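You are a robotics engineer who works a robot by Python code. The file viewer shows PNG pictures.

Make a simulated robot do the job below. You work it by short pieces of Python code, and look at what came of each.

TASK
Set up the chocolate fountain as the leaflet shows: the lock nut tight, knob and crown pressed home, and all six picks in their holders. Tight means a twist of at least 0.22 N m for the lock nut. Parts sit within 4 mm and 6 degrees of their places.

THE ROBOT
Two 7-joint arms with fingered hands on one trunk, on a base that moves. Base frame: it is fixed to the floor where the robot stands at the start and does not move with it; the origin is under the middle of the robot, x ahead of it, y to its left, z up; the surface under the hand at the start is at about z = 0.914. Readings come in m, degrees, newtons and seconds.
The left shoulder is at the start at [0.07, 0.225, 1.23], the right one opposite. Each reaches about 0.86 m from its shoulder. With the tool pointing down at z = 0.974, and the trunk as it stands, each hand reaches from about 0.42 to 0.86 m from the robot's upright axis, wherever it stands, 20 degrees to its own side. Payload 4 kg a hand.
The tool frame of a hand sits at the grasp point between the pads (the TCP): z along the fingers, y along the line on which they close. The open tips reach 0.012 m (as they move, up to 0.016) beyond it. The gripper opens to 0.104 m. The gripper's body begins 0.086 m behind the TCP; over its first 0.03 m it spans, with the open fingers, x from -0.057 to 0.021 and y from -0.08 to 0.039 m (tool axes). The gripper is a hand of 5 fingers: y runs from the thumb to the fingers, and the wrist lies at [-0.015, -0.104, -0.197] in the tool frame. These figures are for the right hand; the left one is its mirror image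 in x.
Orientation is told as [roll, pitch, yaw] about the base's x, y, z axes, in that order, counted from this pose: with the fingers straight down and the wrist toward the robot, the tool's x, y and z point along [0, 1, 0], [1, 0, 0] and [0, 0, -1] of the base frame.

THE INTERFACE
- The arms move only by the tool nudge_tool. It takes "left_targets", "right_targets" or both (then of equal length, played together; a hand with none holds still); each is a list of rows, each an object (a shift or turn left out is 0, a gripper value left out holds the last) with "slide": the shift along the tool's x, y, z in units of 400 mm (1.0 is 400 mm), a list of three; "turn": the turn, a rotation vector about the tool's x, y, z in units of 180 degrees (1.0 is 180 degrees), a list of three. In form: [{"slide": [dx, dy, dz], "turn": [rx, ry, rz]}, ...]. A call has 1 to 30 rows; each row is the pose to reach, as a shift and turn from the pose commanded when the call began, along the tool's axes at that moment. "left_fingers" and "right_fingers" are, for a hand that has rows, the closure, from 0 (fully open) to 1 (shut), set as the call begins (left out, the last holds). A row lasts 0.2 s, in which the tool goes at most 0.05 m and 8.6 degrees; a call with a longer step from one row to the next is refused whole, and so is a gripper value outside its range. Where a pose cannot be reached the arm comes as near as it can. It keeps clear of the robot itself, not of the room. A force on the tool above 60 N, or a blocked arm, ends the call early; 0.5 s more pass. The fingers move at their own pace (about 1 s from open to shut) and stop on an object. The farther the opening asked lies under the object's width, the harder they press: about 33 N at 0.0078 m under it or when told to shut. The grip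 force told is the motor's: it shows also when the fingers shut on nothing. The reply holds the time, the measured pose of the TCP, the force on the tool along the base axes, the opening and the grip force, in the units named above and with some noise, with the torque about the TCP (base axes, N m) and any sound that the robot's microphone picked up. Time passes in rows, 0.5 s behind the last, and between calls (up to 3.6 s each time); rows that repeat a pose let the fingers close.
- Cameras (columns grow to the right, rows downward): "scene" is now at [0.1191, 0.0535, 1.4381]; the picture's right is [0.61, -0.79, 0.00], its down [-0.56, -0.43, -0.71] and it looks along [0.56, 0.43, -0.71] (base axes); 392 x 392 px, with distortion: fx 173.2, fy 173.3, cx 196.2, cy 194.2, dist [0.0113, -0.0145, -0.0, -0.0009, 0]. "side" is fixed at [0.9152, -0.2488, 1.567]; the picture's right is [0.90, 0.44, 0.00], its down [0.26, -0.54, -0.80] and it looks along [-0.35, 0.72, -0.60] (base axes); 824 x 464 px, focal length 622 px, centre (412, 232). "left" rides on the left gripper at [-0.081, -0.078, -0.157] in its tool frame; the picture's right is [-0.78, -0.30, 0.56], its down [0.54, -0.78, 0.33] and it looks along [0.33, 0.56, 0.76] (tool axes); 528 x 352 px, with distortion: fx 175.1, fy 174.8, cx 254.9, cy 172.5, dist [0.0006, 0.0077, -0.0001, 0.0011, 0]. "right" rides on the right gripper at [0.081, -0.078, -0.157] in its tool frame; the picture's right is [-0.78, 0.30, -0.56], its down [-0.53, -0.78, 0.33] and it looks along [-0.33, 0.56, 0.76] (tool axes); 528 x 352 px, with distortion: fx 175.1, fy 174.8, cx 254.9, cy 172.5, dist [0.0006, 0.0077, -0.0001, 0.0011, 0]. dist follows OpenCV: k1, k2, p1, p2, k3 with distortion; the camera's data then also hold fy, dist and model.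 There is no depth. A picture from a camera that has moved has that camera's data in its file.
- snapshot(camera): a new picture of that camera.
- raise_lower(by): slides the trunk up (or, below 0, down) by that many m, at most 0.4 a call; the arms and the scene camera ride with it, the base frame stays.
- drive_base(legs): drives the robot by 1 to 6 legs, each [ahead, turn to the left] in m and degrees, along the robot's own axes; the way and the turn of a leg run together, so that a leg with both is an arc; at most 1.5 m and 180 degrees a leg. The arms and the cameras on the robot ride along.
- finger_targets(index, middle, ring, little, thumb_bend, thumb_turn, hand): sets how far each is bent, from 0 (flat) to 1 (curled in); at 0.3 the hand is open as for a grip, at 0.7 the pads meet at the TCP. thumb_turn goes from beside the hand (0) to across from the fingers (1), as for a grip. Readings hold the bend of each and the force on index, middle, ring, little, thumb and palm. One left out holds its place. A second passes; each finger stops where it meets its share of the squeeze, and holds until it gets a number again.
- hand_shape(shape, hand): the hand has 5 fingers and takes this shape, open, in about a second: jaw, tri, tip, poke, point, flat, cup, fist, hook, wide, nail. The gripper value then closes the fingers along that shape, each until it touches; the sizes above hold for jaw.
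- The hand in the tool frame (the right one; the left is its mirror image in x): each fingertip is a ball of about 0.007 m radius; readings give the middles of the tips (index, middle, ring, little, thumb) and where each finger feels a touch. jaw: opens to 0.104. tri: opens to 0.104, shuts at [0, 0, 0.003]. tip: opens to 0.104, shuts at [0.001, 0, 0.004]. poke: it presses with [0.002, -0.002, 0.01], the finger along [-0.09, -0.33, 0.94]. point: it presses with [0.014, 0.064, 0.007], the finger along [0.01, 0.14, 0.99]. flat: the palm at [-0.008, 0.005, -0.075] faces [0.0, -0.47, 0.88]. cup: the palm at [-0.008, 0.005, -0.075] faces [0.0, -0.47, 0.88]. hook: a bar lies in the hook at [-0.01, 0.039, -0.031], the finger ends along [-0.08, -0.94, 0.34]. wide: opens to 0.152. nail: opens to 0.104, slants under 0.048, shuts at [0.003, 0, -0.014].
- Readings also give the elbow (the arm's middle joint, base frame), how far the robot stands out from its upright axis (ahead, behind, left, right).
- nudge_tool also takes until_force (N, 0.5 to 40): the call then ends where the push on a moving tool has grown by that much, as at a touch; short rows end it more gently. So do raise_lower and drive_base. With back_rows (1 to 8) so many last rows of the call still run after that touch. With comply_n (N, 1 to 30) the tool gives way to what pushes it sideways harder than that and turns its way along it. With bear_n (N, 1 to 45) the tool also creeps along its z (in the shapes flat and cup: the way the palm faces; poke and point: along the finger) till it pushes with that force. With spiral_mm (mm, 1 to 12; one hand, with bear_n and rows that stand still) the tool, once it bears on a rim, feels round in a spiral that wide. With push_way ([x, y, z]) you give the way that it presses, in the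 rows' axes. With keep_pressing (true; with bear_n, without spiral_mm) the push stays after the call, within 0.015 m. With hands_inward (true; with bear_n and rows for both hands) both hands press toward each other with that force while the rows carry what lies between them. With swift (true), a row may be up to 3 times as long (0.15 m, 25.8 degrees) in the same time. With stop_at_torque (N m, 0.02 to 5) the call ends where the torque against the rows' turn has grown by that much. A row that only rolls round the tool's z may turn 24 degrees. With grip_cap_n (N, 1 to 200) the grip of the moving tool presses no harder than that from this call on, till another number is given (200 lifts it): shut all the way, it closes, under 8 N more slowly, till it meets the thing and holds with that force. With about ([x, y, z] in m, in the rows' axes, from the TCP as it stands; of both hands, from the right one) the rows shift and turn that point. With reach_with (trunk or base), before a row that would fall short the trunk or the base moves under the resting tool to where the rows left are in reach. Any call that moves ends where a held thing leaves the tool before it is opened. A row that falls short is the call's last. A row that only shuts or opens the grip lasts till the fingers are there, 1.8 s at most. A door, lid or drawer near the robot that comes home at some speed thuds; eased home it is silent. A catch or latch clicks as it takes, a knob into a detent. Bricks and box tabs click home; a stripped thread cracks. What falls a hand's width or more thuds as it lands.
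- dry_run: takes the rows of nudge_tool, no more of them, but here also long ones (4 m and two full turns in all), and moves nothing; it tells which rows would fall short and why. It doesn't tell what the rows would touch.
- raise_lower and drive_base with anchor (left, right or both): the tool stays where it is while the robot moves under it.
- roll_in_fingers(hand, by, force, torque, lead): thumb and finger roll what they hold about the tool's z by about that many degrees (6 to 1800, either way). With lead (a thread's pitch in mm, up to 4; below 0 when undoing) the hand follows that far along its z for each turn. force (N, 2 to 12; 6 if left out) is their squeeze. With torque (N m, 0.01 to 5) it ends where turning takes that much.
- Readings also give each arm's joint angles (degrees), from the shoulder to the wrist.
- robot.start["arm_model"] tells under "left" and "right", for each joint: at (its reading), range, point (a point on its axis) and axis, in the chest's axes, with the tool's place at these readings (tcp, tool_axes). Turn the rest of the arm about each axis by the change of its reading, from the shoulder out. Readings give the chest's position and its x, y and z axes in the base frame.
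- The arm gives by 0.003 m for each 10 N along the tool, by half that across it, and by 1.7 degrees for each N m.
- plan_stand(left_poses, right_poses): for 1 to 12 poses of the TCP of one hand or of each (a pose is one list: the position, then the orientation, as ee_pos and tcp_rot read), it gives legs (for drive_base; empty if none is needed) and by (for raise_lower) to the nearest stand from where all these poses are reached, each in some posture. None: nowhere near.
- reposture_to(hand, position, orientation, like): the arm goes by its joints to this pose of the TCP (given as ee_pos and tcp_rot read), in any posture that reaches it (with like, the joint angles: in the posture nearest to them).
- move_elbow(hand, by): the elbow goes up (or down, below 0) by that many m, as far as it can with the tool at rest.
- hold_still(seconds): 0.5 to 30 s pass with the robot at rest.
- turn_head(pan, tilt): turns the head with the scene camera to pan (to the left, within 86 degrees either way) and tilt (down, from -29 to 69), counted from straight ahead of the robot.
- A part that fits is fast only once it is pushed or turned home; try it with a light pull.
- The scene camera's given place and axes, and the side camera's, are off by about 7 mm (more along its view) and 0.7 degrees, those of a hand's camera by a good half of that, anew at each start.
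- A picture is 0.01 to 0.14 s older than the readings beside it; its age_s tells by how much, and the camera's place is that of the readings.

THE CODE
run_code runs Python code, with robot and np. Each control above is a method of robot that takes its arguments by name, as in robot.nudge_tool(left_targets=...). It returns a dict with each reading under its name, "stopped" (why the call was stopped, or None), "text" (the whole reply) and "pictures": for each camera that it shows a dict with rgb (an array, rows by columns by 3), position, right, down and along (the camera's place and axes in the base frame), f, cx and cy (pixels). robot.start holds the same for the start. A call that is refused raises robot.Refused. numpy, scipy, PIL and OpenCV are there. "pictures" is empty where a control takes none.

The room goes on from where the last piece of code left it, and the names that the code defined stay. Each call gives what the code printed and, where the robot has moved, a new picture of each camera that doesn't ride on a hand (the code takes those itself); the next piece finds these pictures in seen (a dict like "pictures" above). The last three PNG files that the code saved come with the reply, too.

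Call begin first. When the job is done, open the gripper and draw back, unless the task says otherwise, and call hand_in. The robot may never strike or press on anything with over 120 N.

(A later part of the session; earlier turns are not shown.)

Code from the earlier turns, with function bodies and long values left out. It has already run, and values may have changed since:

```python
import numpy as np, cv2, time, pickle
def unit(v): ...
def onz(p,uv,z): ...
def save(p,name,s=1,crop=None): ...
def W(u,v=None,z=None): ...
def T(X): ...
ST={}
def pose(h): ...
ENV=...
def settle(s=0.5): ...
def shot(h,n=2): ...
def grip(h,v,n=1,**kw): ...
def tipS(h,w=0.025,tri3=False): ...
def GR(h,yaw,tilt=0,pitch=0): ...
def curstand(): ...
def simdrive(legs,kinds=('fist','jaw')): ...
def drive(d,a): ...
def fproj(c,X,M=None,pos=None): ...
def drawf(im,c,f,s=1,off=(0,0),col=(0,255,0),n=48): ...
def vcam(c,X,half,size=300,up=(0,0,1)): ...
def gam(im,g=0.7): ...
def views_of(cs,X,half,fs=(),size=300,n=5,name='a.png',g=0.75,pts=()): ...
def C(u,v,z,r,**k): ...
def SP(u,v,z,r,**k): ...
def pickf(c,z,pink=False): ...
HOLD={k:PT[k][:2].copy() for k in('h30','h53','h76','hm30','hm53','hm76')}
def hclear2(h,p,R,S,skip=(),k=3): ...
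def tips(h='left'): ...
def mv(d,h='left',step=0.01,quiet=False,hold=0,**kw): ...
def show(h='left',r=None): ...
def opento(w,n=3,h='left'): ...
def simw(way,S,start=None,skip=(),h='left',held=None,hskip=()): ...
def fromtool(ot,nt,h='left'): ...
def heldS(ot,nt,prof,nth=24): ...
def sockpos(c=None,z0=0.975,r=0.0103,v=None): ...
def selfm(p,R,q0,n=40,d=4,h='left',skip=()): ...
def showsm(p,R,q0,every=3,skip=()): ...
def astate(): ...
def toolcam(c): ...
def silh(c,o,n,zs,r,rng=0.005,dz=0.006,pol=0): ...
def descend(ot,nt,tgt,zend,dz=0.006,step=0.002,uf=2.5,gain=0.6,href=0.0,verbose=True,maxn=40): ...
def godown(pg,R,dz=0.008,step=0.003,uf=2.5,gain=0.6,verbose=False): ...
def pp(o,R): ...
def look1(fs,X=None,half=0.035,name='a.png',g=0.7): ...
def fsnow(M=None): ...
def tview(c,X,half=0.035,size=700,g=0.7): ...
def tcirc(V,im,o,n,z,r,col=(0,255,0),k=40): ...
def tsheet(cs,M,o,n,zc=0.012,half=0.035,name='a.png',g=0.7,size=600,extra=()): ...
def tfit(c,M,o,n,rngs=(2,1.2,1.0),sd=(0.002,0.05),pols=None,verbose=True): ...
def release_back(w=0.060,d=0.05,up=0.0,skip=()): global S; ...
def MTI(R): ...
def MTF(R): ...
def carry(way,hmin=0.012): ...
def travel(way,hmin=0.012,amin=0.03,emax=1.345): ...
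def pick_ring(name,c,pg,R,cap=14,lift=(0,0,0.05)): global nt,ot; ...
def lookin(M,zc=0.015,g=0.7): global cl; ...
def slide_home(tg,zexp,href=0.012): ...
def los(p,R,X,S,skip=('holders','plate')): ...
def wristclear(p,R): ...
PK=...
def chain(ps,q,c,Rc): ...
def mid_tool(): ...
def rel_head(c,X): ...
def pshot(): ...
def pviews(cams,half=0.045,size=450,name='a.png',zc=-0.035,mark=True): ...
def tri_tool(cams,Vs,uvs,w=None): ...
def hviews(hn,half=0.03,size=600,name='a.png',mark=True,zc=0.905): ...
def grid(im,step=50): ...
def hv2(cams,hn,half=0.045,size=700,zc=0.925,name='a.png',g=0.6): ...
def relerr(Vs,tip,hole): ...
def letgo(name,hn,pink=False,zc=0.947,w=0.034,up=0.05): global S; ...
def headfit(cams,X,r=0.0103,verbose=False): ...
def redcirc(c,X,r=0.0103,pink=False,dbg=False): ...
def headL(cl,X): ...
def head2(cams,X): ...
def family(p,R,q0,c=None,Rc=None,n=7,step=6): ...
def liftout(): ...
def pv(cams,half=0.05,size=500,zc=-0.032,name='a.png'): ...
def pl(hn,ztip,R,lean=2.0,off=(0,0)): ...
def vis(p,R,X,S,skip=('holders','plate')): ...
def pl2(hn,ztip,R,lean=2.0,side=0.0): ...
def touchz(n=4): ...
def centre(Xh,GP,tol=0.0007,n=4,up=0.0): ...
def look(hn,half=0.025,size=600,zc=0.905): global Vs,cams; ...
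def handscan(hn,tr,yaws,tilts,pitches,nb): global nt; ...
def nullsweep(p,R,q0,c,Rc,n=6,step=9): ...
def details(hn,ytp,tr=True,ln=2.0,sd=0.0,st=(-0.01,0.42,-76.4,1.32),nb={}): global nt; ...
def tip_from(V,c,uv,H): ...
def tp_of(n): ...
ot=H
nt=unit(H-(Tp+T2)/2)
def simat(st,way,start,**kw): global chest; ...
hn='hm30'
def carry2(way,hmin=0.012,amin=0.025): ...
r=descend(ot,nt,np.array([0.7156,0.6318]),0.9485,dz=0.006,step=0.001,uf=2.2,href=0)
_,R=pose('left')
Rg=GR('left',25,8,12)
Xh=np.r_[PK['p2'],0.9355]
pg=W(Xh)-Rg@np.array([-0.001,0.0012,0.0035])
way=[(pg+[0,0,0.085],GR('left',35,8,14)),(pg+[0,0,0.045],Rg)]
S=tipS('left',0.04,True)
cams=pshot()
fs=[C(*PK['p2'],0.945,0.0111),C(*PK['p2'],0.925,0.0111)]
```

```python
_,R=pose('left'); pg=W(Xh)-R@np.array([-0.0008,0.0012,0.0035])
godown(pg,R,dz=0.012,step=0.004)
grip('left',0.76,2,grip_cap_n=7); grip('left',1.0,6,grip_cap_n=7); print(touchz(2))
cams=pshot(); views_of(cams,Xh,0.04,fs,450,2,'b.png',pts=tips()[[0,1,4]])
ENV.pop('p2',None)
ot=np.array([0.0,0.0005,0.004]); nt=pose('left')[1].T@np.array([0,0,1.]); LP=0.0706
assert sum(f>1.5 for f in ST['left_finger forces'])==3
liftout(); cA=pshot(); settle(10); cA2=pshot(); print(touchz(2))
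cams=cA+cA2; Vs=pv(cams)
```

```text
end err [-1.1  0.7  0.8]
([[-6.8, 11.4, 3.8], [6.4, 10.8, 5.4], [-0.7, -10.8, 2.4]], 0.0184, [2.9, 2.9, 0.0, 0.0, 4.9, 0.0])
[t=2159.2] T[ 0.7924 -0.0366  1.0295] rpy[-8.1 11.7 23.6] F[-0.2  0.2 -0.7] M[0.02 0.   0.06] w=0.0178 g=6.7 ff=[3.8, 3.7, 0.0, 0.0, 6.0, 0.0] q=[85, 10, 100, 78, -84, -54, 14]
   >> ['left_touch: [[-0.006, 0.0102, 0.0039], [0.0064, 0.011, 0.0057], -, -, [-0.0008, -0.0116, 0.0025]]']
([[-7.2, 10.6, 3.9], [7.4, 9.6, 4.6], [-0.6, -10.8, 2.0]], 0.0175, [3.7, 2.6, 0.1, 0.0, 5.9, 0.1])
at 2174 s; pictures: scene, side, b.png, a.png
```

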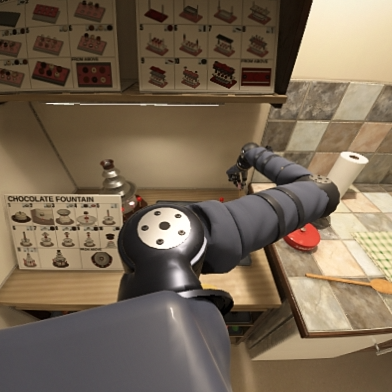

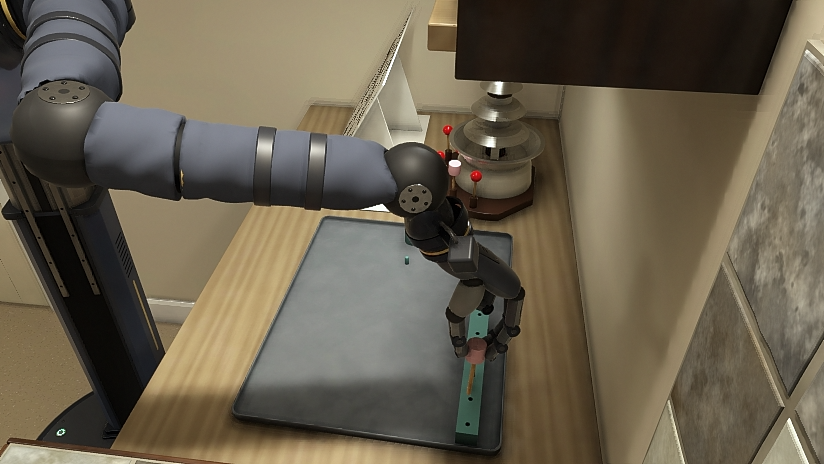

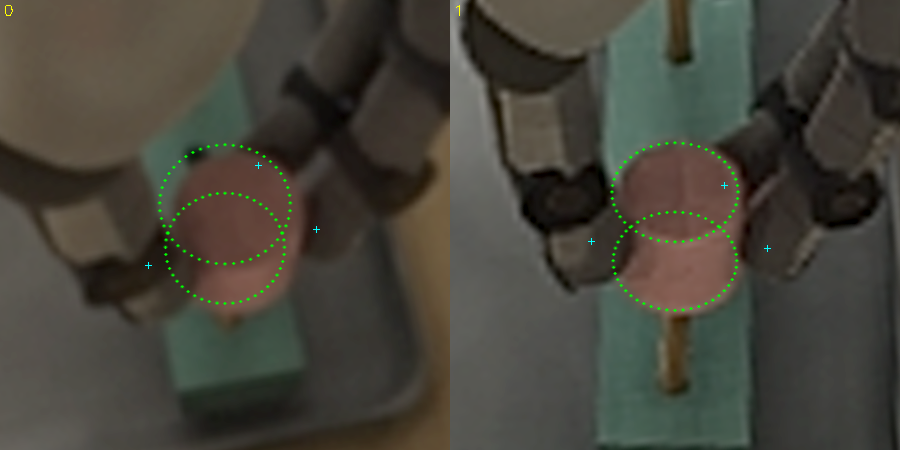

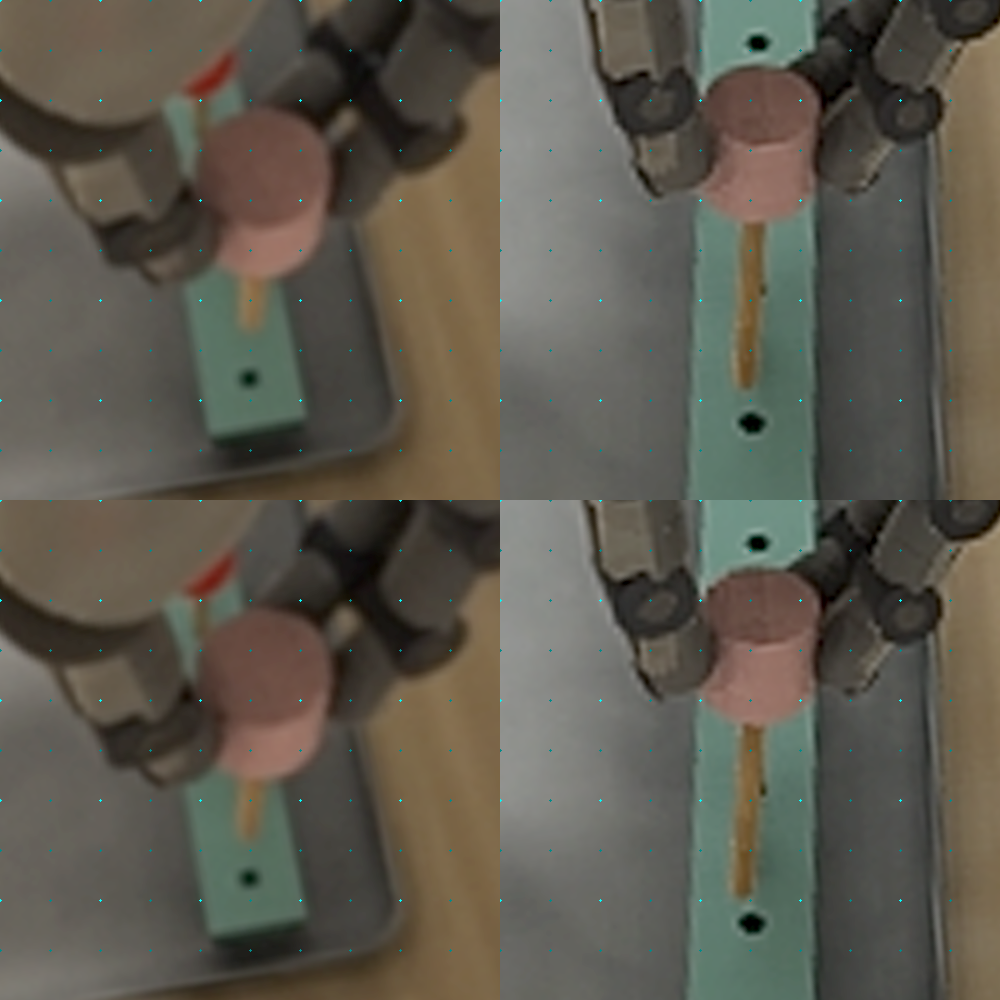

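```python
H,rh=tri_tool(cams,Vs,[None,None,(264,165),(263,106)]); Tp,rt=tri_tool(cams,Vs,[None,None,(247,340),(241,397)])
H0,_=tri_tool(cams,Vs,[(264,166),(263,105),None,None]); T0,_=tri_tool(cams,Vs,[(251,330),(245,387),None,None])
print(H,rh,Tp,rt,np.linalg.norm(H-Tp),tp_of(unit(H-Tp)),tp_of(unit(H0-T0)))
ot=np.array([0,0.001,0.005]); ntk=nt
for t,pi in ((4,7),(2,4),(0,2)):
    print(t,pi)
    for y in (28,34,40,46):
        for ln,sd in ((2,-2.5),(0,-3.5)):
            print('  ',y,ln,sd,details('hm53',(y,t,pi),ln=ln,sd=sd,nb={'n':ENV['qm30']}))
nt=ntk
```

```text
[-0.0039 -0.0004 -0.0073] [0.0002 0.0002] [0.003  0.0092 0.0729] [0.0003 0.0003] 0.0810955929103714 (np.float64(4.9), np.float64(6.8)) (np.float64(6.0), np.float64(8.3))
4 7
   28 2 -2.5 ({'bowl': 5, 'col': 31, 'leaflet': 27, 'n': 17}, (13.7, 5.0), (27, [132, 79, 93, 73, -79, -38, -62]))
   28 0 -3.5 ({'bowl': 3, 'col': 21, 'leaflet': 37, 'n': 18}, (13.8, 2.3), (37, [131, 78, 94, 71, -85, -36, -57]))
   34 2 -2.5 ({'bowl': 7, 'col': 22, 'leaflet': 28, 'n': 16}, (13.7, 3.3), (28, [131, 78, 94, 73, -81, -34, -56]))
   34 0 -3.5 ({'bowl': 5, 'col': 13, 'leaflet': 37, 'n': 17}, (13.8, 0.8), (37, [130, 78, 96, 72, -87, -33, -50]))
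   40 2 -2.5 ({'bowl': 9, 'col': 14, 'leaflet': 30, 'n': 16}, (13.7, 1.9), (30, [131, 77, 96, 74, -84, -31, -48]))
   40 0 -3.5 ({'bowl': 7, 'col': 4, 'leaflet': 39, 'n': 17}, (13.8, 0.2), (38, [129, 77, 97, 73, -90, -30, -42]))
   46 2 -2.5 ({'bowl': 11, 'col': 6, 'leaflet': 32, 'n': 16}, (13.7, 0.9), (32, [130, 76, 97, 75, -88, -28, -39]))
   46 0 -3.5 ({'bowl': 9, 'col': -4, 'leaflet': 40, 'n': 17}, (13.8, 0.2), (40, [128, 76, 99, 73, -94, -28, -33]))
2 4
   28 2 -2.5 ({'bowl': 5, 'col': 35, 'leaflet': 20, 'n': 16}, (15.6, 3.9), (20, [134, 77, 93, 76, -74, -33, -70]))
   28 0 -3.5 ({'bowl': 3, 'col': 26, 'leaflet': 30, 'n': 17}, (15.7, 1.3), (30, [144, 77, 88, 74, -82, -29, -65]))
   34 2 -2.5 ({'bowl': 7, 'col': 25, 'leaflet': 22, 'n': 15}, (15.6, 1.9), (22, [144, 76, 88, 76, -78, -27, -64]))
   34 0 -3.5 ({'bowl': 5, 'col': 16, 'leaflet': 31, 'n': 16}, (15.7, -0.6), (31, [132, 76, 96, 75, -82, -28, -57]))
   40 2 -2.5 ({'bowl': 9, 'col': 15, 'leaflet': 25, 'n': 15}, (15.6, 0.1), (25, [143, 76, 89, 77, -82, -23, -55]))
   40 0 -3.5 ({'bowl': 7, 'col': 7, 'leaflet': 34, 'n': 16}, (15.7, -1.2), (34, [131, 75, 98, 75, -87, -25, -48]))
   46 2 -2.5 ({'bowl': 11, 'col': 5, 'leaflet': 28, 'n': 15}, (15.6, -0.7), (28, [131, 75, 98, 77, -85, -23, -44]))
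   46 0 -3.5 ({'bowl': 9, 'col': -3, 'leaflet': 37, 'n': 16}, (15.7, -1.2), (37, [129, 74, 100, 75, -93, -22, -36]))
0 2
   28 2 -2.5 ({'bowl': 5, 'col': 36, 'leaflet': 17, 'n': 15}, (17.6, 2.5), (17, [124, 76, 101, 78, -68, -32, -74]))
   28 0 -3.5 ({'bowl': 2, 'col': 29, 'leaflet': 26, 'n': 16}, (17.6, 0.3), (26, [145, 76, 88, 76, -78, -25, -72]))
   34 2 -2.5 ({'bowl': 7, 'col': 27, 'leaflet': 19, 'n': 15}, (17.6, 0.5), (19, [124, 75, 102, 78, -70, -29, -66]))
   34 0 -3.5 ({'bowl': 5, 'col': 19, 'leaflet': 28, 'n': 15}, (17.6, -0.5), (28, [134, 75, 97, 77, -79, -24, -62]))
   40 2 -2.5 ({'bowl': 9, 'col': 16, 'leaflet': 23, 'n': 14}, (17.6, -1.0), (23, [133, 74, 97, 78, -76, -22, -59]))
   40 0 -3.5 ({'bowl': 7, 'col': 8, 'leaflet': 32, 'n': 15}, (17.6, -0.5), (32, [132, 74, 99, 77, -85, -20, -51]))
   46 2 -2.5 ({'bowl': 11, 'col': 5, 'leaflet': 27, 'n': 14}, (17.6, -1.1), (27, [131, 74, 99, 78, -84, -19, -46]))
   46 0 -3.5 ({'bowl': 8, 'col': -3, 'leaflet': 36, 'n': 15}, (17.6, -0.5), (36, [129, 74, 101, 76, -93, -18, -37]))
at 2174 s; pictures: none, as the robot has not moved
```

```python
nt=unit(H-Tp); ot=np.array([-0.0027,0.001,0.0033]); LP=0.0706
PROFP=[(0.002,-0.0696),(0.002,-0.055),(0.002,-0.04),(0.002,-0.025),(0.011,0.01),(0.011,-0.01)]
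HS=heldS(ot,nt,PROFP,12); S=tipS('left',0.018,True); hn='hm53'
Rh=GR('left',35,5,7); Rt=GR('left',55,5,12)
def ppx(o,R): return W(o)-R@ot,R
w0=ppx([0.775,0.16,1.07],Rt); st0=simw([w0],S,held=HS)
s1=curstand(); hd=np.radians(s1[2]); dvec=-0.19*np.array([np.cos(hd),np.sin(hd),0]); s2=s1+[dvec[0],dvec[1],0,0]; print(s2)
st1=(st0[0]+W(dvec),st0[1],st0[2])
way=[ppx([0.725,0.47,1.09],Rt),ppx([0.715,0.58,1.10],Rt),ppx([0.735,0.66,1.09],GR('left',42,5,12)),pl2(hn,0.975,Rh,2,-2.5),pl2(hn,0.91,Rh,2,-2.5)]
st2=simat(s2,way,st1); _=simat(s2,[pl2(hn,0.878,Rh,2,-2.5)],st2,hskip=('holders','plate'))
```

```text
[0.772 0.161 1.073] hand (0.0688, 'shelf', 0) arm (0.0685, 'shelf') obj (0.031, 'r4') err 0.0002 [88, 18, 96, 97, -90, -60, 18] min|q6| 55
[ -0.0152   0.4222 -75.9      1.3255]
[0.722 0.471 1.093] hand (0.0542, 'crown', 23) arm (0.076, 'shelf') obj (0.0612, 'q53') err 0.0002 [91, 32, 94, 100, -85, -60, -2] min|q6| 60
[0.712 0.581 1.103] hand (0.0266, 'crown', 23) arm (0.0759, 'shelf') obj (0.0448, 'tM') err 0.0002 [94, 47, 91, 97, -80, -63, -16] min|q6| 61
[0.733 0.662 1.093] hand (0.0405, 'tS', 28) arm (0.0724, 'shelf') obj (0.0441, 'tM') err 0.0 [95, 64, 92, 83, -75, -65, -33] min|q6| 63
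[0.747 0.671 1.049] hand (0.0535, 'tM', 28) arm (0.0817, 'shelf') obj (0.0184, 'bowl') err 0.0 [96, 68, 100, 79, -70, -58, -44] min|q6| 58
[0.747 0.671 0.984] hand (0.0132, 'bowl', 28) arm (0.0461, 'leaflet') obj (0.01, 'bowl') err 0.0 [96, 73, 112, 75, -71, -47, -49] min|q6| 47
[0.747 0.671 0.952] hand (0.0096, 'bowl', 28) arm (0.0231, 'leaflet') obj (0.0096, 'bowl') err 0.0 [96, 76, 119, 73, -72, -41, -52] min|q6| 41
at 2174 s; pictures: none, as the robot has not moved
```

```python
carry2([w0]); print(simdrive([[-0.19,0]],kinds=(S,'jaw'))); drive(-0.19,0)
way=[ppx([0.718,0.47,1.09],Rt),ppx([0.703,0.58,1.10],Rt),ppx([0.728,0.665,1.09],GR('left',42,5,12)),pl2(hn,0.975,Rh,2,-2.5)]
carry2(way)
cams=pshot(); c=cams[0]
V=vcam(c,c['tp']+c['tR']@(ot-nt*0.04),0.045,700); im=grid(gam(V['rgb'],0.6))
for k in ('hm53','hm76'): drawf(im,V,C(*HOLD[k],0.898,0.0075),n=12)
for z in (0.01,-LP):
    a=fproj(V,c['tp']+c['tR']@(ot+nt*z)); print(z,a.round())
save(im,'a.png')
```

```text
[0.772 0.161 1.073] hand (0.0688, 'shelf', 0) arm (0.0685, 'shelf') obj (0.031, 'r4') err 0.0002 [88, 18, 96, 97, -90, -60, 18] min|q6| 54
   stand [  0.031   0.238 -75.9     1.325] elb [ 0.456 -0.048  1.31 ] (0.0694, 'shelf', 17) [88, 18, 96, 97, -90, -60, 18]
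[t=2178.5] T[0.7741 0.1621 1.0736] rpy[-5.1 12.  53.5] F[-0.8  0.2 -0.1] M[-0.05 -0.02 -0.03] w=0.0165 g=7.1 ff=[4.1, 2.9, 0.0, 0.1, 6.0, 0.0] q=[88, 18, 96, 97, -90, -60, 18]
   >> ['left_touch: [[-0.0076, 0.0113, 0.0046], [0.006, 0.0098, 0.0059], -, -, [-0.0009, -0.0112, 0.0022]]']
(array([ -0.0152,   0.4222, -75.9   ,   1.325 ]), {'leftH': (0.0707, 'shelf', 0), 'leftA': (0.0704, 'shelf', 17), 'rightH': (0.4526, 'counter', 45), 'rightA': (0.5253, 'lwall', 0)})
[ -0.0118   0.4179 -76.4      1.3258] None left_touch: [[-0.0055, 0.0107, 0.0048], [0.0057, 0.0106, 0.0045], -, -, [-0.0009, -0.0112, 0.0017]] | stops so far: 2
[0.715 0.471 1.093] hand (0.0587, 'crown', 23) arm (0.0808, 'shelf') obj (0.0621, 'q53') err 0.0002 [91, 32, 94, 102, -83, -61, -5] min|q6| 60
[0.7   0.581 1.103] hand (0.0366, 'crown', 23) arm (0.0812, 'shelf') obj (0.056, 'tS') err 0.0002 [93, 48, 91, 100, -79, -64, -19] min|q6| 61
[0.726 0.667 1.093] hand (0.051, 'tS', 28) arm (0.0771, 'shelf') obj (0.0547, 'tM') err 0.0 [94, 66, 91, 84, -74, -66, -35] min|q6| 64
[0.747 0.671 1.049] hand (0.0535, 'tM', 28) arm (0.0833, 'shelf') obj (0.0184, 'bowl') err 0.0 [95, 70, 100, 79, -70, -59, -45] min|q6| 59
   stand [ -0.012   0.418 -76.3     1.327] elb [0.473 0.19  1.328] (0.0819, 'shelf', 17) [91, 32, 94, 102, -83, -61, -4]
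   stand [ -0.012   0.418 -76.3     1.326] elb [0.524 0.262 1.335] (0.0843, 'shelf', 17) [92, 48, 91, 100, -78, -64, -19]
   stand [ -0.012   0.418 -76.3     1.326] elb [0.547 0.359 1.332] (0.0795, 'shelf', 17) [93, 65, 93, 85, -73, -66, -35]
   stand [ -0.012   0.418 -76.3     1.326] elb [0.551 0.385 1.333] (0.1026, 'leaflet', 17) [94, 70, 101, 79, -69, -59, -44]
[t=2189.7] T[0.7483 0.6718 1.0495] rpy[-7.3  9.4 34.2] F[ 0.6  0.5 -0.6] M[-0.   -0.01 -0.05] w=0.0173 g=7.5 ff=[4.2, 2.4, 0.0, 0.1, 5.7, 0.1] q=[94, 70, 101, 79, -69, -59, -44]
   >> ['left_touch: [[-0.0063, 0.0105, 0.0039], [0.0058, 0.0102, 0.0039], -, -, [0.0, -0.0106, 0.0022]]']
0.01 [353. 156.]
-0.0706 [348. 434.]
at 2192 s; pictures: scene, side, a.png
```

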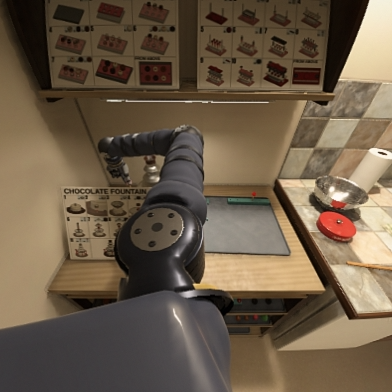

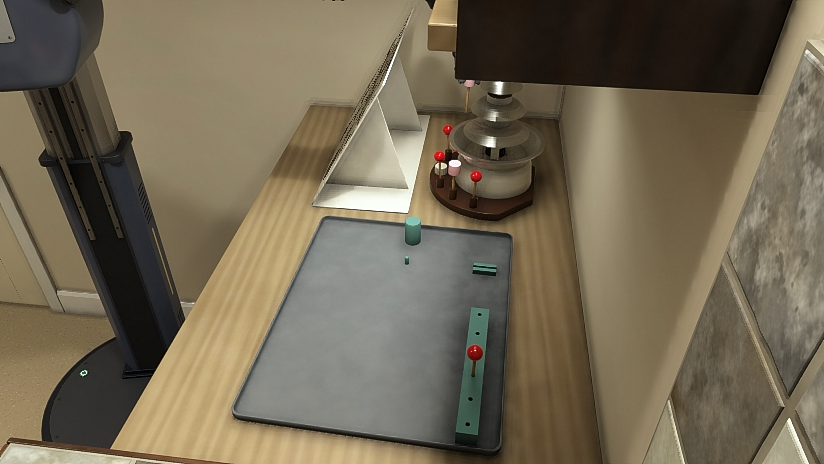

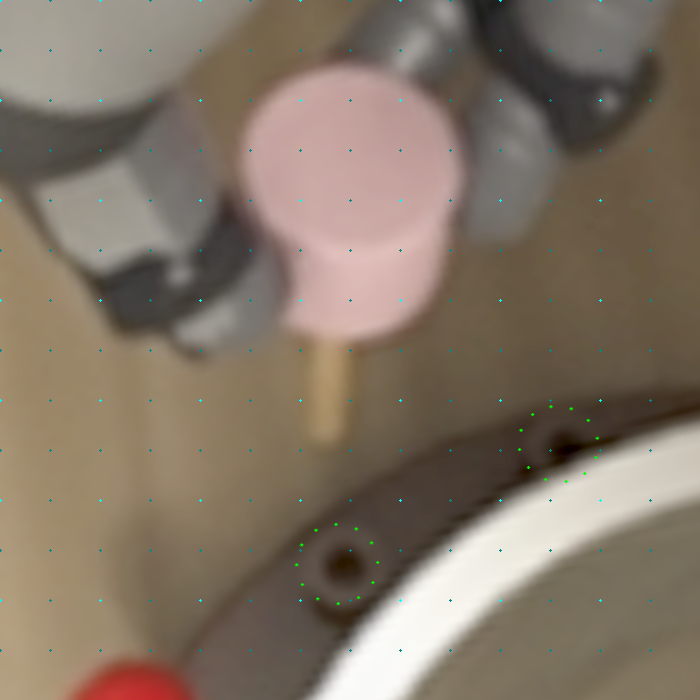

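```python
T2=tip_from(V,c,(326,435),ot); nt=unit(ot-T2); print(tp_of(nt)); HS=heldS(ot,nt,PROFP,12)
hole=T(onz(V,(345,565),0.899)); print(hole,HOLD[hn])
_,R=pose('left'); tg=(hole[:2]+HOLD[hn])/2
def tippose(xy,z,R): return W(np.r_[xy,z])-R@(ot-nt*LP),R
print(hclear2('left',*tippose(tg,0.89,R),S,(),4))
carry2([tippose(tg,0.925,R)],hmin=0.008)
r=descend(ot,nt,tg,0.907+LP,dz=0.01,step=0.005,href=-LP,verbose=False)
def lookL(hn,half=0.022,size=700):
    global c,V
    cl=shot('left'); p,R=cl['tp'],cl['tR']; tc=toolcam(cl); cl.update(position=p+R@tc['position'],right=R@tc['right'],down=R@tc['down'],along=R@tc['along']); c=cl
    V=vcam(c,p+R@(ot-nt*LP),half,size); im=grid(gam(V['rgb'],0.55)); save(im,'a.png')
    o=T(p+R@ot); n=T(R@nt); print('tip',(o-n*LP).round(4),'head',o.round(4),'hole px',fproj(V,W(np.r_[HOLD[hn],0.899])).round(),'px/mm',size/2/half/1000,'right',T(V['right']).round(2),'along',T(V['along']).round(2)); show()
lookL(hn)
```

```text
(np.float64(6.5), np.float64(4.8))
[0.7498 0.6644 0.899 ] [0.7484 0.6651]
[(8.5, 'bowl', 28), (24.2, 'crown', 13), (25.6, 'qm30', 58), (32.9, 'leaflet', 0)]
[0.751 0.671 0.998] hand (0.0233, 'bowl', 28) arm (0.0598, 'leaflet') obj (0.0158, 'bowl') err 0.0 [94, 73, 110, 75, -70, -50, -48] min|q6| 50
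   stand [ -0.012   0.418 -76.3     1.326] elb [0.552 0.402 1.326] (0.0589, 'leaflet', 17) [94, 72, 110, 76, -70, -50, -48]
[t=2193.9] T[0.7505 0.6707 0.9982] rpy[-7.   9.1 34.2] F[-0.2  0.5 -0.1] M[-0.05  0.01 -0.01] w=0.0176 g=8.0 ff=[4.0, 2.4, 0.1, 0.1, 5.3, 0.1] q=[94, 72, 110, 76, -70, -50, -48]
   >> ['left_touch: [[-0.0066, 0.0112, 0.0039], [0.006, 0.0101, 0.0035], -, -, [-0.0001, -0.0114, 0.0028]]']
tip [0.7486 0.6654 0.9069] head [0.7527 0.669  0.9773] hole px [347. 391.] px/mm 15.90909090909091 right [ 1.   -0.07  0.  ] along [ 0.02  0.3  -0.95]
[t=2197.9] T[0.7505 0.6712 0.9804] rpy[-7.   9.1 34.2] F[ 0.1 -0.1 -1.1] M[ 0.01 -0.01  0.01] w=0.0161 g=7.4 ff=[4.2, 1.5, 0.0, 0.0, 5.7, 0.0] q=[94, 74, 114, 74, -71, -47, -49]
   >> ['left_touch: [[-0.0069, 0.0105, 0.0037], [0.0061, 0.0096, 0.0049], -, -, [-0.0012, -0.0096, 0.0023]]']
at 2198 s; pictures: scene, side, a.png
```

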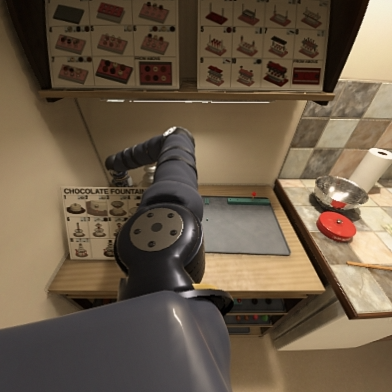

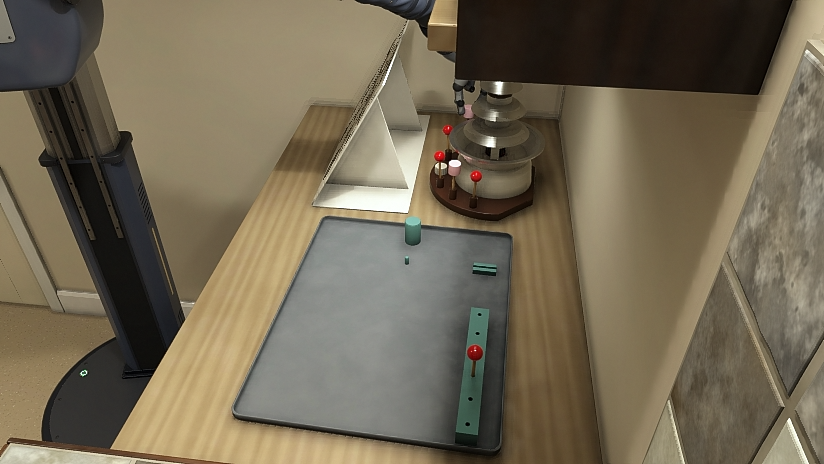

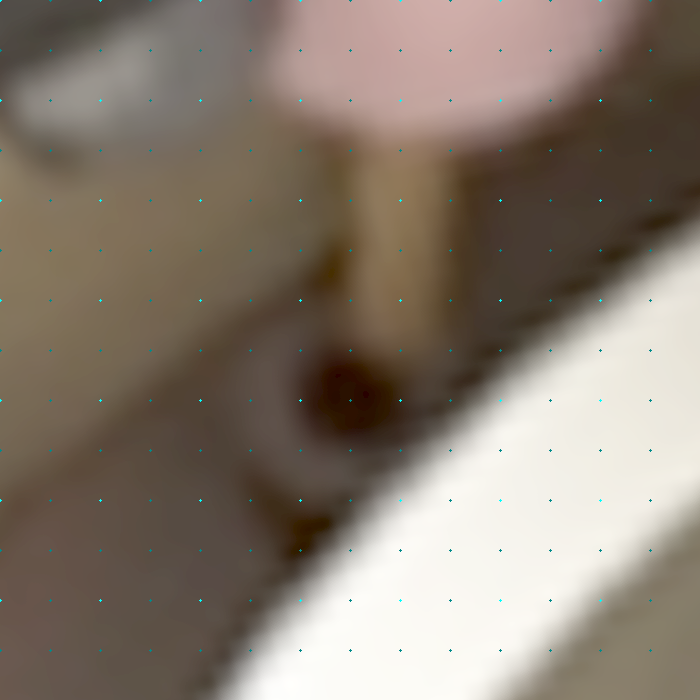

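```python
T2=tip_from(V,c,(392,336),ot); nt=unit(ot-T2); print(tp_of(nt))
mv([-0.0025,-0.0011,-0.003],step=0.001,until_force=2.3,quiet=True); lookL(hn)
```

```text
(np.float64(5.7), np.float64(6.9))
tip [0.7492 0.6658 0.9031] head [0.7506 0.6686 0.9736] hole px [338. 381.] px/mm 15.90909090909091 right [ 0.99 -0.11  0.  ] along [ 0.03  0.3  -0.95]
[t=2199.7] T[0.7484 0.6709 0.9767] rpy[-7.   9.1 34.2] F[ 0.5 -0.1 -0.5] M[-0.01 -0.01  0.02] w=0.0169 g=7.1 ff=[4.2, 1.5, 0.0, 0.1, 5.7, 0.0] q=[95, 74, 114, 75, -70, -46, -50]
   >> ['left_touch: [[-0.0078, 0.0106, 0.0035], [0.0058, 0.0103, 0.0053], -, -, [-0.0011, -0.0102, 0.0019]]']
at 2200 s; pictures: scene, side, a.png
```

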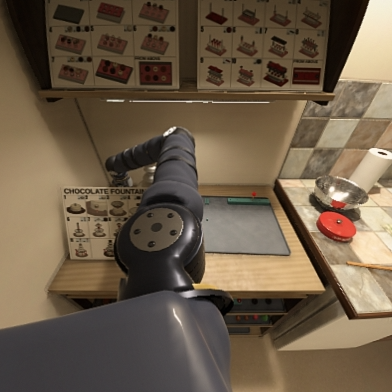

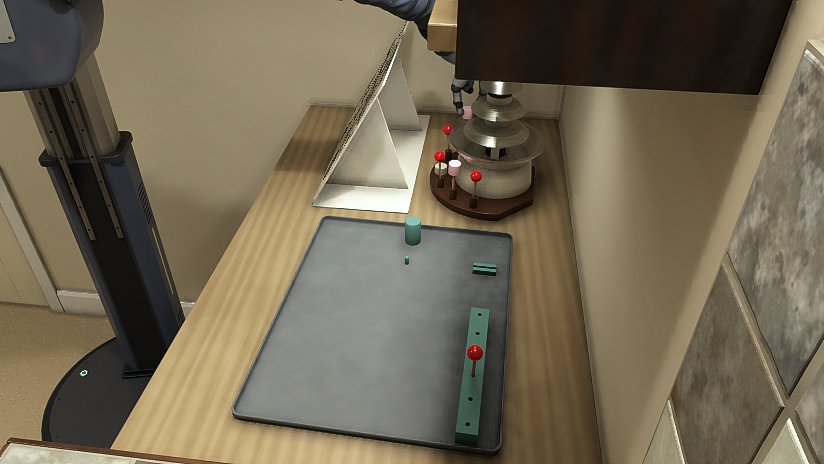

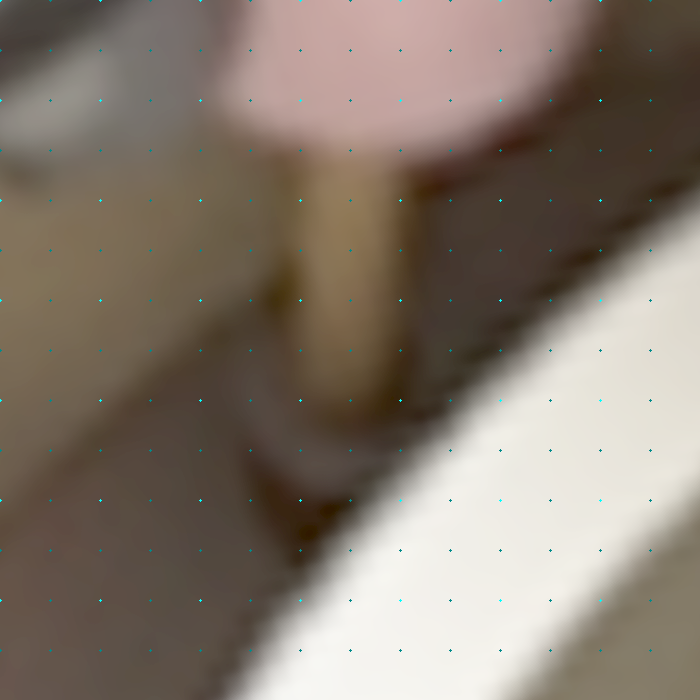

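```python
r=mv([0.0004,0,-0.010],step=0.0007,until_force=2.2,quiet=True); lookL(hn,0.035)
```

```text
tip [0.7499 0.6652 0.8948] head [0.7513 0.668  0.9653] hole px [334. 338.] px/mm 9.999999999999998 right [ 0.99 -0.11  0.  ] along [ 0.03  0.3  -0.95]
[t=2203.6] T[0.7491 0.6702 0.9684] rpy[-7.   9.1 34.2] F[ 0.2 -0.5  0.1] M[ 0.03 -0.    0.02] w=0.015 g=7.0 ff=[4.1, 1.9, 0.0, 0.0, 5.4, 0.0] q=[95, 75, 116, 74, -71, -44, -51]
   >> ['left_touch: [[-0.0068, 0.0102, 0.0038], [0.0063, 0.0099, 0.0046], -, -, [-0.0014, -0.0114, 0.0027]]']
at 2204 s; pictures: scene, side, a.png
```

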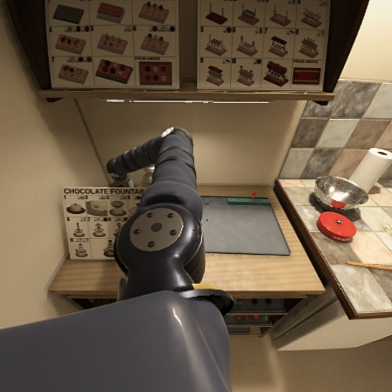

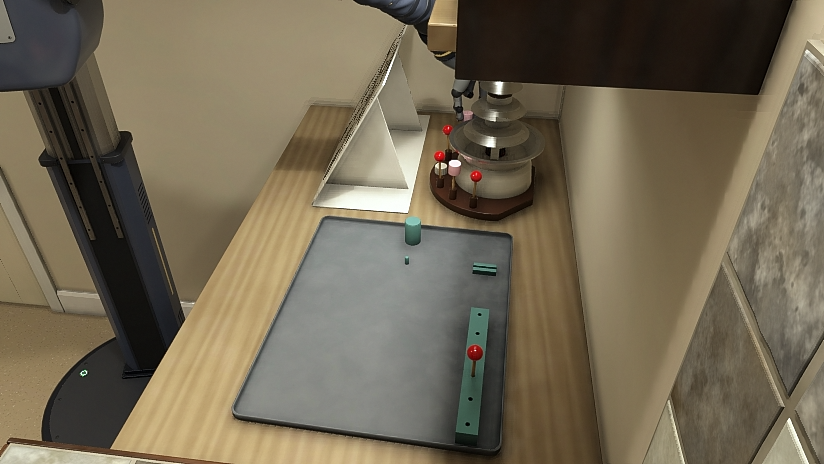

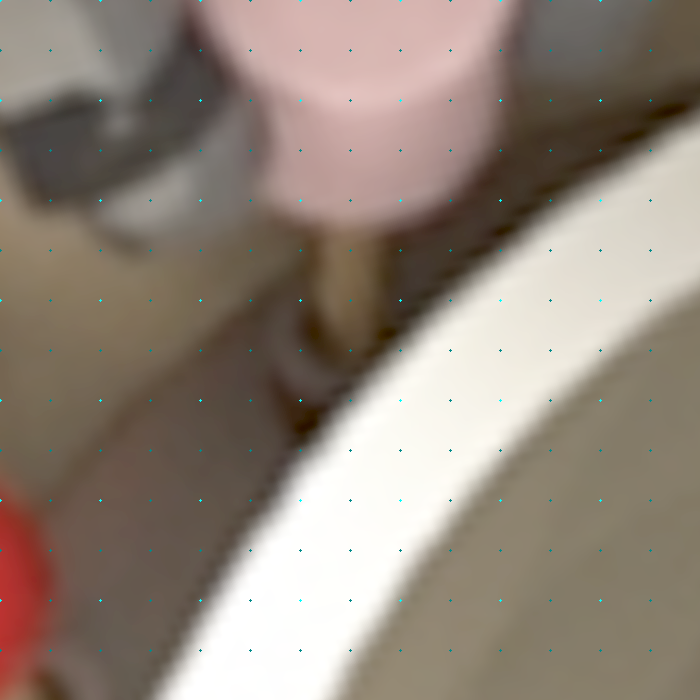

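```python
r=descend(ot,nt,np.array([0.7492,0.6660]),0.9475,dz=0.006,step=0.001,uf=2.2,href=0); print(r); astate(); lookL(hn,0.05)
```

```text
o [0.7513 0.668  0.9653] e [-2.1 -2. ] F [0.3 0.1 1.3] M [0.01 0.02 0.01] 0.015
  o [0.7515 0.6682 0.9591] e [-2.3 -2.2] F [-0.5 -0.2  0.2] M [-0.   -0.01 -0.01] 0.0171
  o [0.7483 0.6651 0.9526] e [0.9 0.9] F [ 0.2  0.7 -0.1] M [ 0.05 -0.01 -0.01] 0.0174
[t=2210.0] T[0.7468 0.6682 0.9545] rpy[-6.9  9.  34.2] F[ 0.3  0.4 -0.5] M[ 0.02 -0.05 -0.02] w=0.0174 g=6.9 ff=[4.1, 2.5, 0.1, 0.0, 5.5, 0.0] q=[95, 76, 119, 73, -71, -42, -53]
   >> ['left_touch: [[-0.0066, 0.011, 0.0043], [0.0058, 0.0105, 0.006], -, -, [-0.0014, -0.0115, 0.0017]]', "stopped in row 4 (left hand): the force on the tool changed by as much as was asked; the commanded pose now lies on the row's line, as far along as the tool got"]
True
   stand [ -0.012   0.418 -76.3     1.326] elb [0.552 0.42  1.323] (0.0231, 'leaflet', 17) [95, 76, 119, 73, -71, -42, -53]
tip [0.7477 0.6633 0.8809] head [0.749  0.6659 0.9514] hole px [353. 294.] px/mm 7.0 right [ 0.99 -0.11  0.  ] along [ 0.03  0.31 -0.95]
[t=2210.5] T[0.7468 0.6682 0.9545] rpy[-6.9  9.  34.2] F[-0.4  1.   0.8] M[ 0.01  0.01 -0.01] w=0.0174 g=7.0 ff=[4.3, 2.5, 0.0, 0.0, 5.5, 0.1] q=[95, 76, 119, 73, -71, -42, -53]
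   >> ['left_touch: [[-0.0062, 0.0106, 0.0038], [0.0058, 0.0113, 0.006], -, -, [-0.0013, -0.011, 0.0011]]']
at 2211 s; pictures: scene, side, a.png
```

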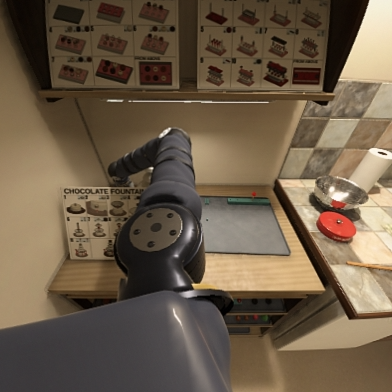

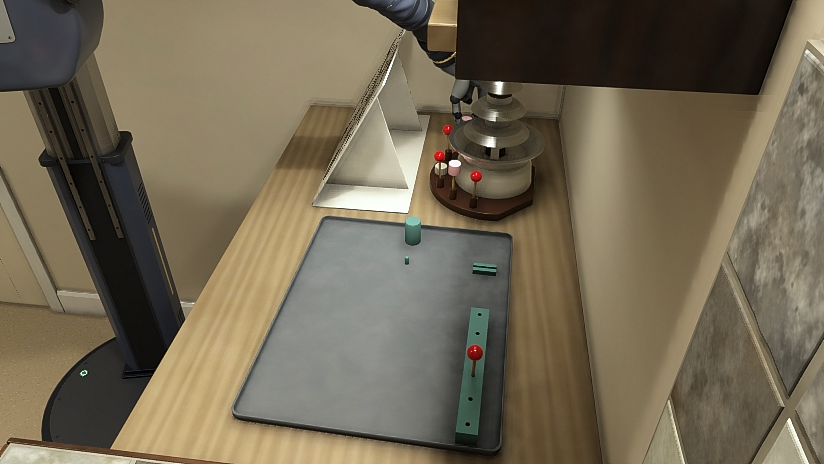

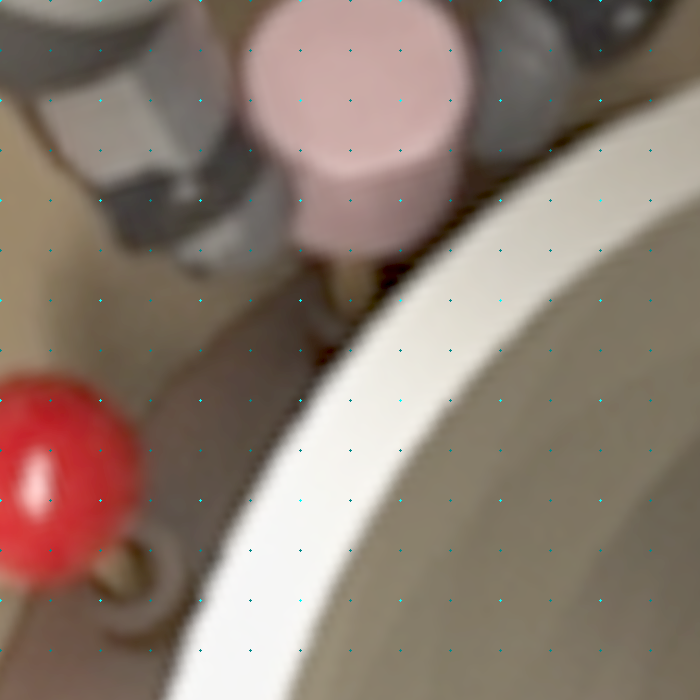

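```python
r=mv([0,0,-0.004],step=0.0006,until_force=2.4); settle(); o,n=fromtool(ot,nt); print(o,o-n*LP)
for w in (0.022,0.032): opento(w,3)
settle(1); S=tipS('left',0.032,True); lookL(hn,0.05)
```

```text
[t=2211.8] T[0.7463 0.6681 0.9543] rpy[-7.   9.  34.3] F[-0.4 -0.3  1.2] M[ 0.   -0.05  0.  ] w=0.0175 g=7.3 ff=[4.5, 2.4, 0.1, 0.0, 5.7, 0.1] q=[95, 76, 119, 73, -71, -42, -53]
   >> ['left_touch: [[-0.0061, 0.0107, 0.004], [0.0058, 0.0107, 0.0058], -, -, [-0.001, -0.0112, 0.002]]', "stopped in row 4 (left hand): the force on the tool changed by as much as was asked; the commanded pose now lies on the row's line, as far along as the tool got"]
[0.7485 0.6659 0.9513] [0.7472 0.6631 0.8808]
tip [0.747  0.6628 0.8805] head [0.7483 0.6656 0.951 ] hole px [358. 289.] px/mm 7.0 right [ 0.99 -0.11  0.  ] along [ 0.03  0.3  -0.95]
[t=2216.3] T[0.7462 0.6679 0.9541] rpy[-7.   9.1 34.2] F[ 0.3  0.1 -0.2] M[-0.01 -0.01  0.03] w=0.0318 g=0.0 ff=[0.0, 0.0, 0.0, 0.0, 0.1, 0.0] q=[95, 76, 119, 73, -71, -42, -53]
at 2216 s; pictures: scene, side, a.png
```

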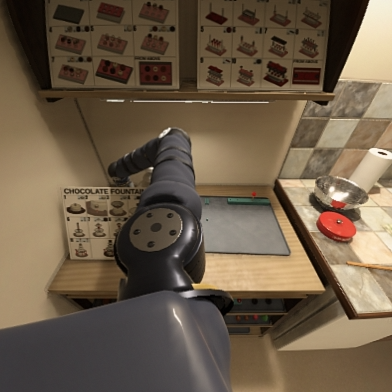

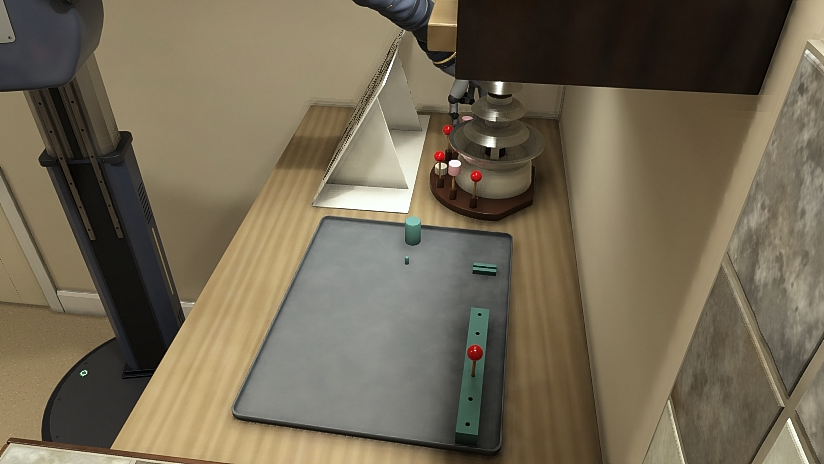

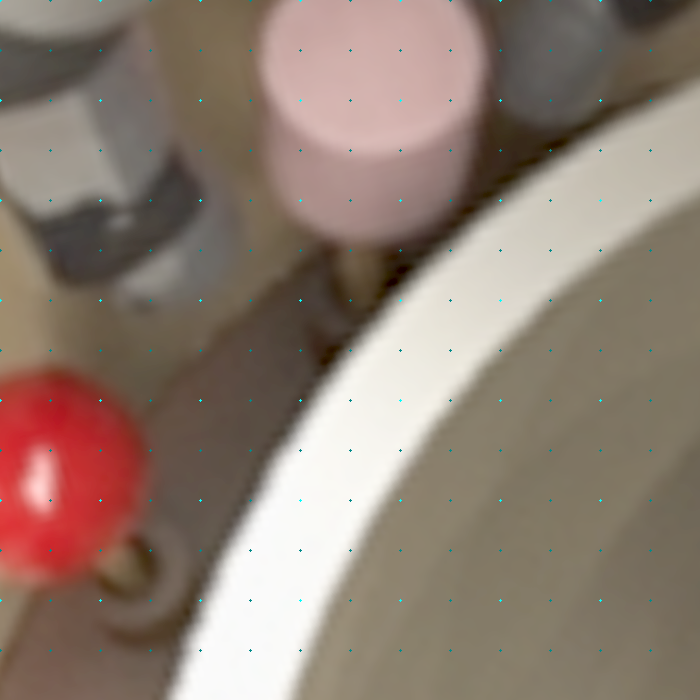

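```python
ENV['qm53']=pickf([0.7505,0.6675],0.948,True)
mv([0.001,0.0025,0.004],step=0.002,until_force=2.5,quiet=True); mv([0,0,0.024],step=0.004,until_force=2.5,quiet=True); mv([0,0.002,0.03],step=0.008,until_force=3,quiet=True)
c1,s1_=pshot(); _,R=pose('left')
travel([(W(0.728,0.668,1.07),GR('left',42,5,12))],emax=1.42); c2,_=pshot()
h=HOLD['hm53']; fs=[C(0.7505,0.6675,0.957,0.011),C(0.7505,0.6675,0.937,0.011),C(*h,0.898,0.0075),C(*HOLD['hm76'],0.898,0.0075),SP(0.7114,0.6313,0.947,0.0103)]
views_of([c1,c2,s1_],np.r_[h,0.94],0.06,fs,450,3)
travel([(W(0.703,0.58,1.09),Rt),(W(0.715,0.46,1.08),Rt),(W(0.725,0.33,1.05),GR('left',45,8,18))],emax=1.42)
print(simdrive([[0.19,0]],kinds=(S,'jaw')))
```

```text
[0.728 0.668 1.07 ] hand (0.0458, 'bowl', 28) arm (0.0786, 'leaflet') obj (9,) err 0.0 [93, 66, 96, 83, -74, -63, -36] min|q6| 55
   stand [ -0.012   0.418 -76.3     1.326] elb [0.55  0.366 1.329] (0.0948, 'shelf', 16) [93, 66, 96, 83, -73, -63, -36]
[t=2225.1] T[0.727  0.6664 1.0707] rpy[-5.4 12.2 40.7] F[ 0.8  0.1 -0.6] M[0.02 0.02 0.05] w=0.0318 g=0.0 ff=[0.0, 0.1, 0.0, 0.1, 0.0, 0.0] q=[93, 66, 96, 83, -73, -63, -36]
[0.703 0.58  1.09 ] hand (0.0428, 'tS', 27) arm (0.0919, 'shelf') obj (9,) err 0.0 [93, 48, 94, 100, -78, -61, -19] min|q6| 61
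[0.715 0.46  1.08 ] hand (0.0333, 'tS', 25) arm (0.0907, 'shelf') obj (9,) err 0.0002 [91, 31, 96, 102, -83, -58, -3] min|q6| 58
[0.725 0.33  1.05 ] hand (0.0605, 'leaflet', 50) arm (0.0916, 'shelf') obj (9,) err 0.0001 [92, 22, 102, 97, -82, -58, 1] min|q6| 58
   stand [ -0.012   0.418 -76.3     1.326] elb [0.522 0.26  1.334] (0.0951, 'shelf', 17) [93, 48, 94, 100, -78, -61, -19]
   stand [ -0.012   0.418 -76.3     1.326] elb [0.466 0.183 1.33 ] (0.0903, 'shelf', 17) [91, 31, 96, 102, -83, -59, -3]
   stand [ -0.012   0.418 -76.3     1.325] elb [0.429 0.145 1.327] (0.1059, 'shelf', 17) [92, 22, 102, 98, -82, -58, 1]
[t=2235.9] T[0.7252 0.3314 1.0504] rpy[-8.5 17.6 42.5] F[ 0.4 -0.7  0.4] M[-0.02  0.02  0.  ] w=0.0318 g=0.0 ff=[0.0, 0.0, 0.1, 0.0, 0.0, 0.0] q=[92, 22, 102, 98, -82, -58, 1]
(array([  0.0332,   0.2333, -76.3   ,   1.3253]), {'leftH': (0.089, 'shelf', 0), 'leftA': (0.0874, 'shelf', 16), 'rightH': (0.4496, 'counter', 45), 'rightA': (0.5467, 'lwall', 0)})
at 2236 s; pictures: scene, side, a.png
```

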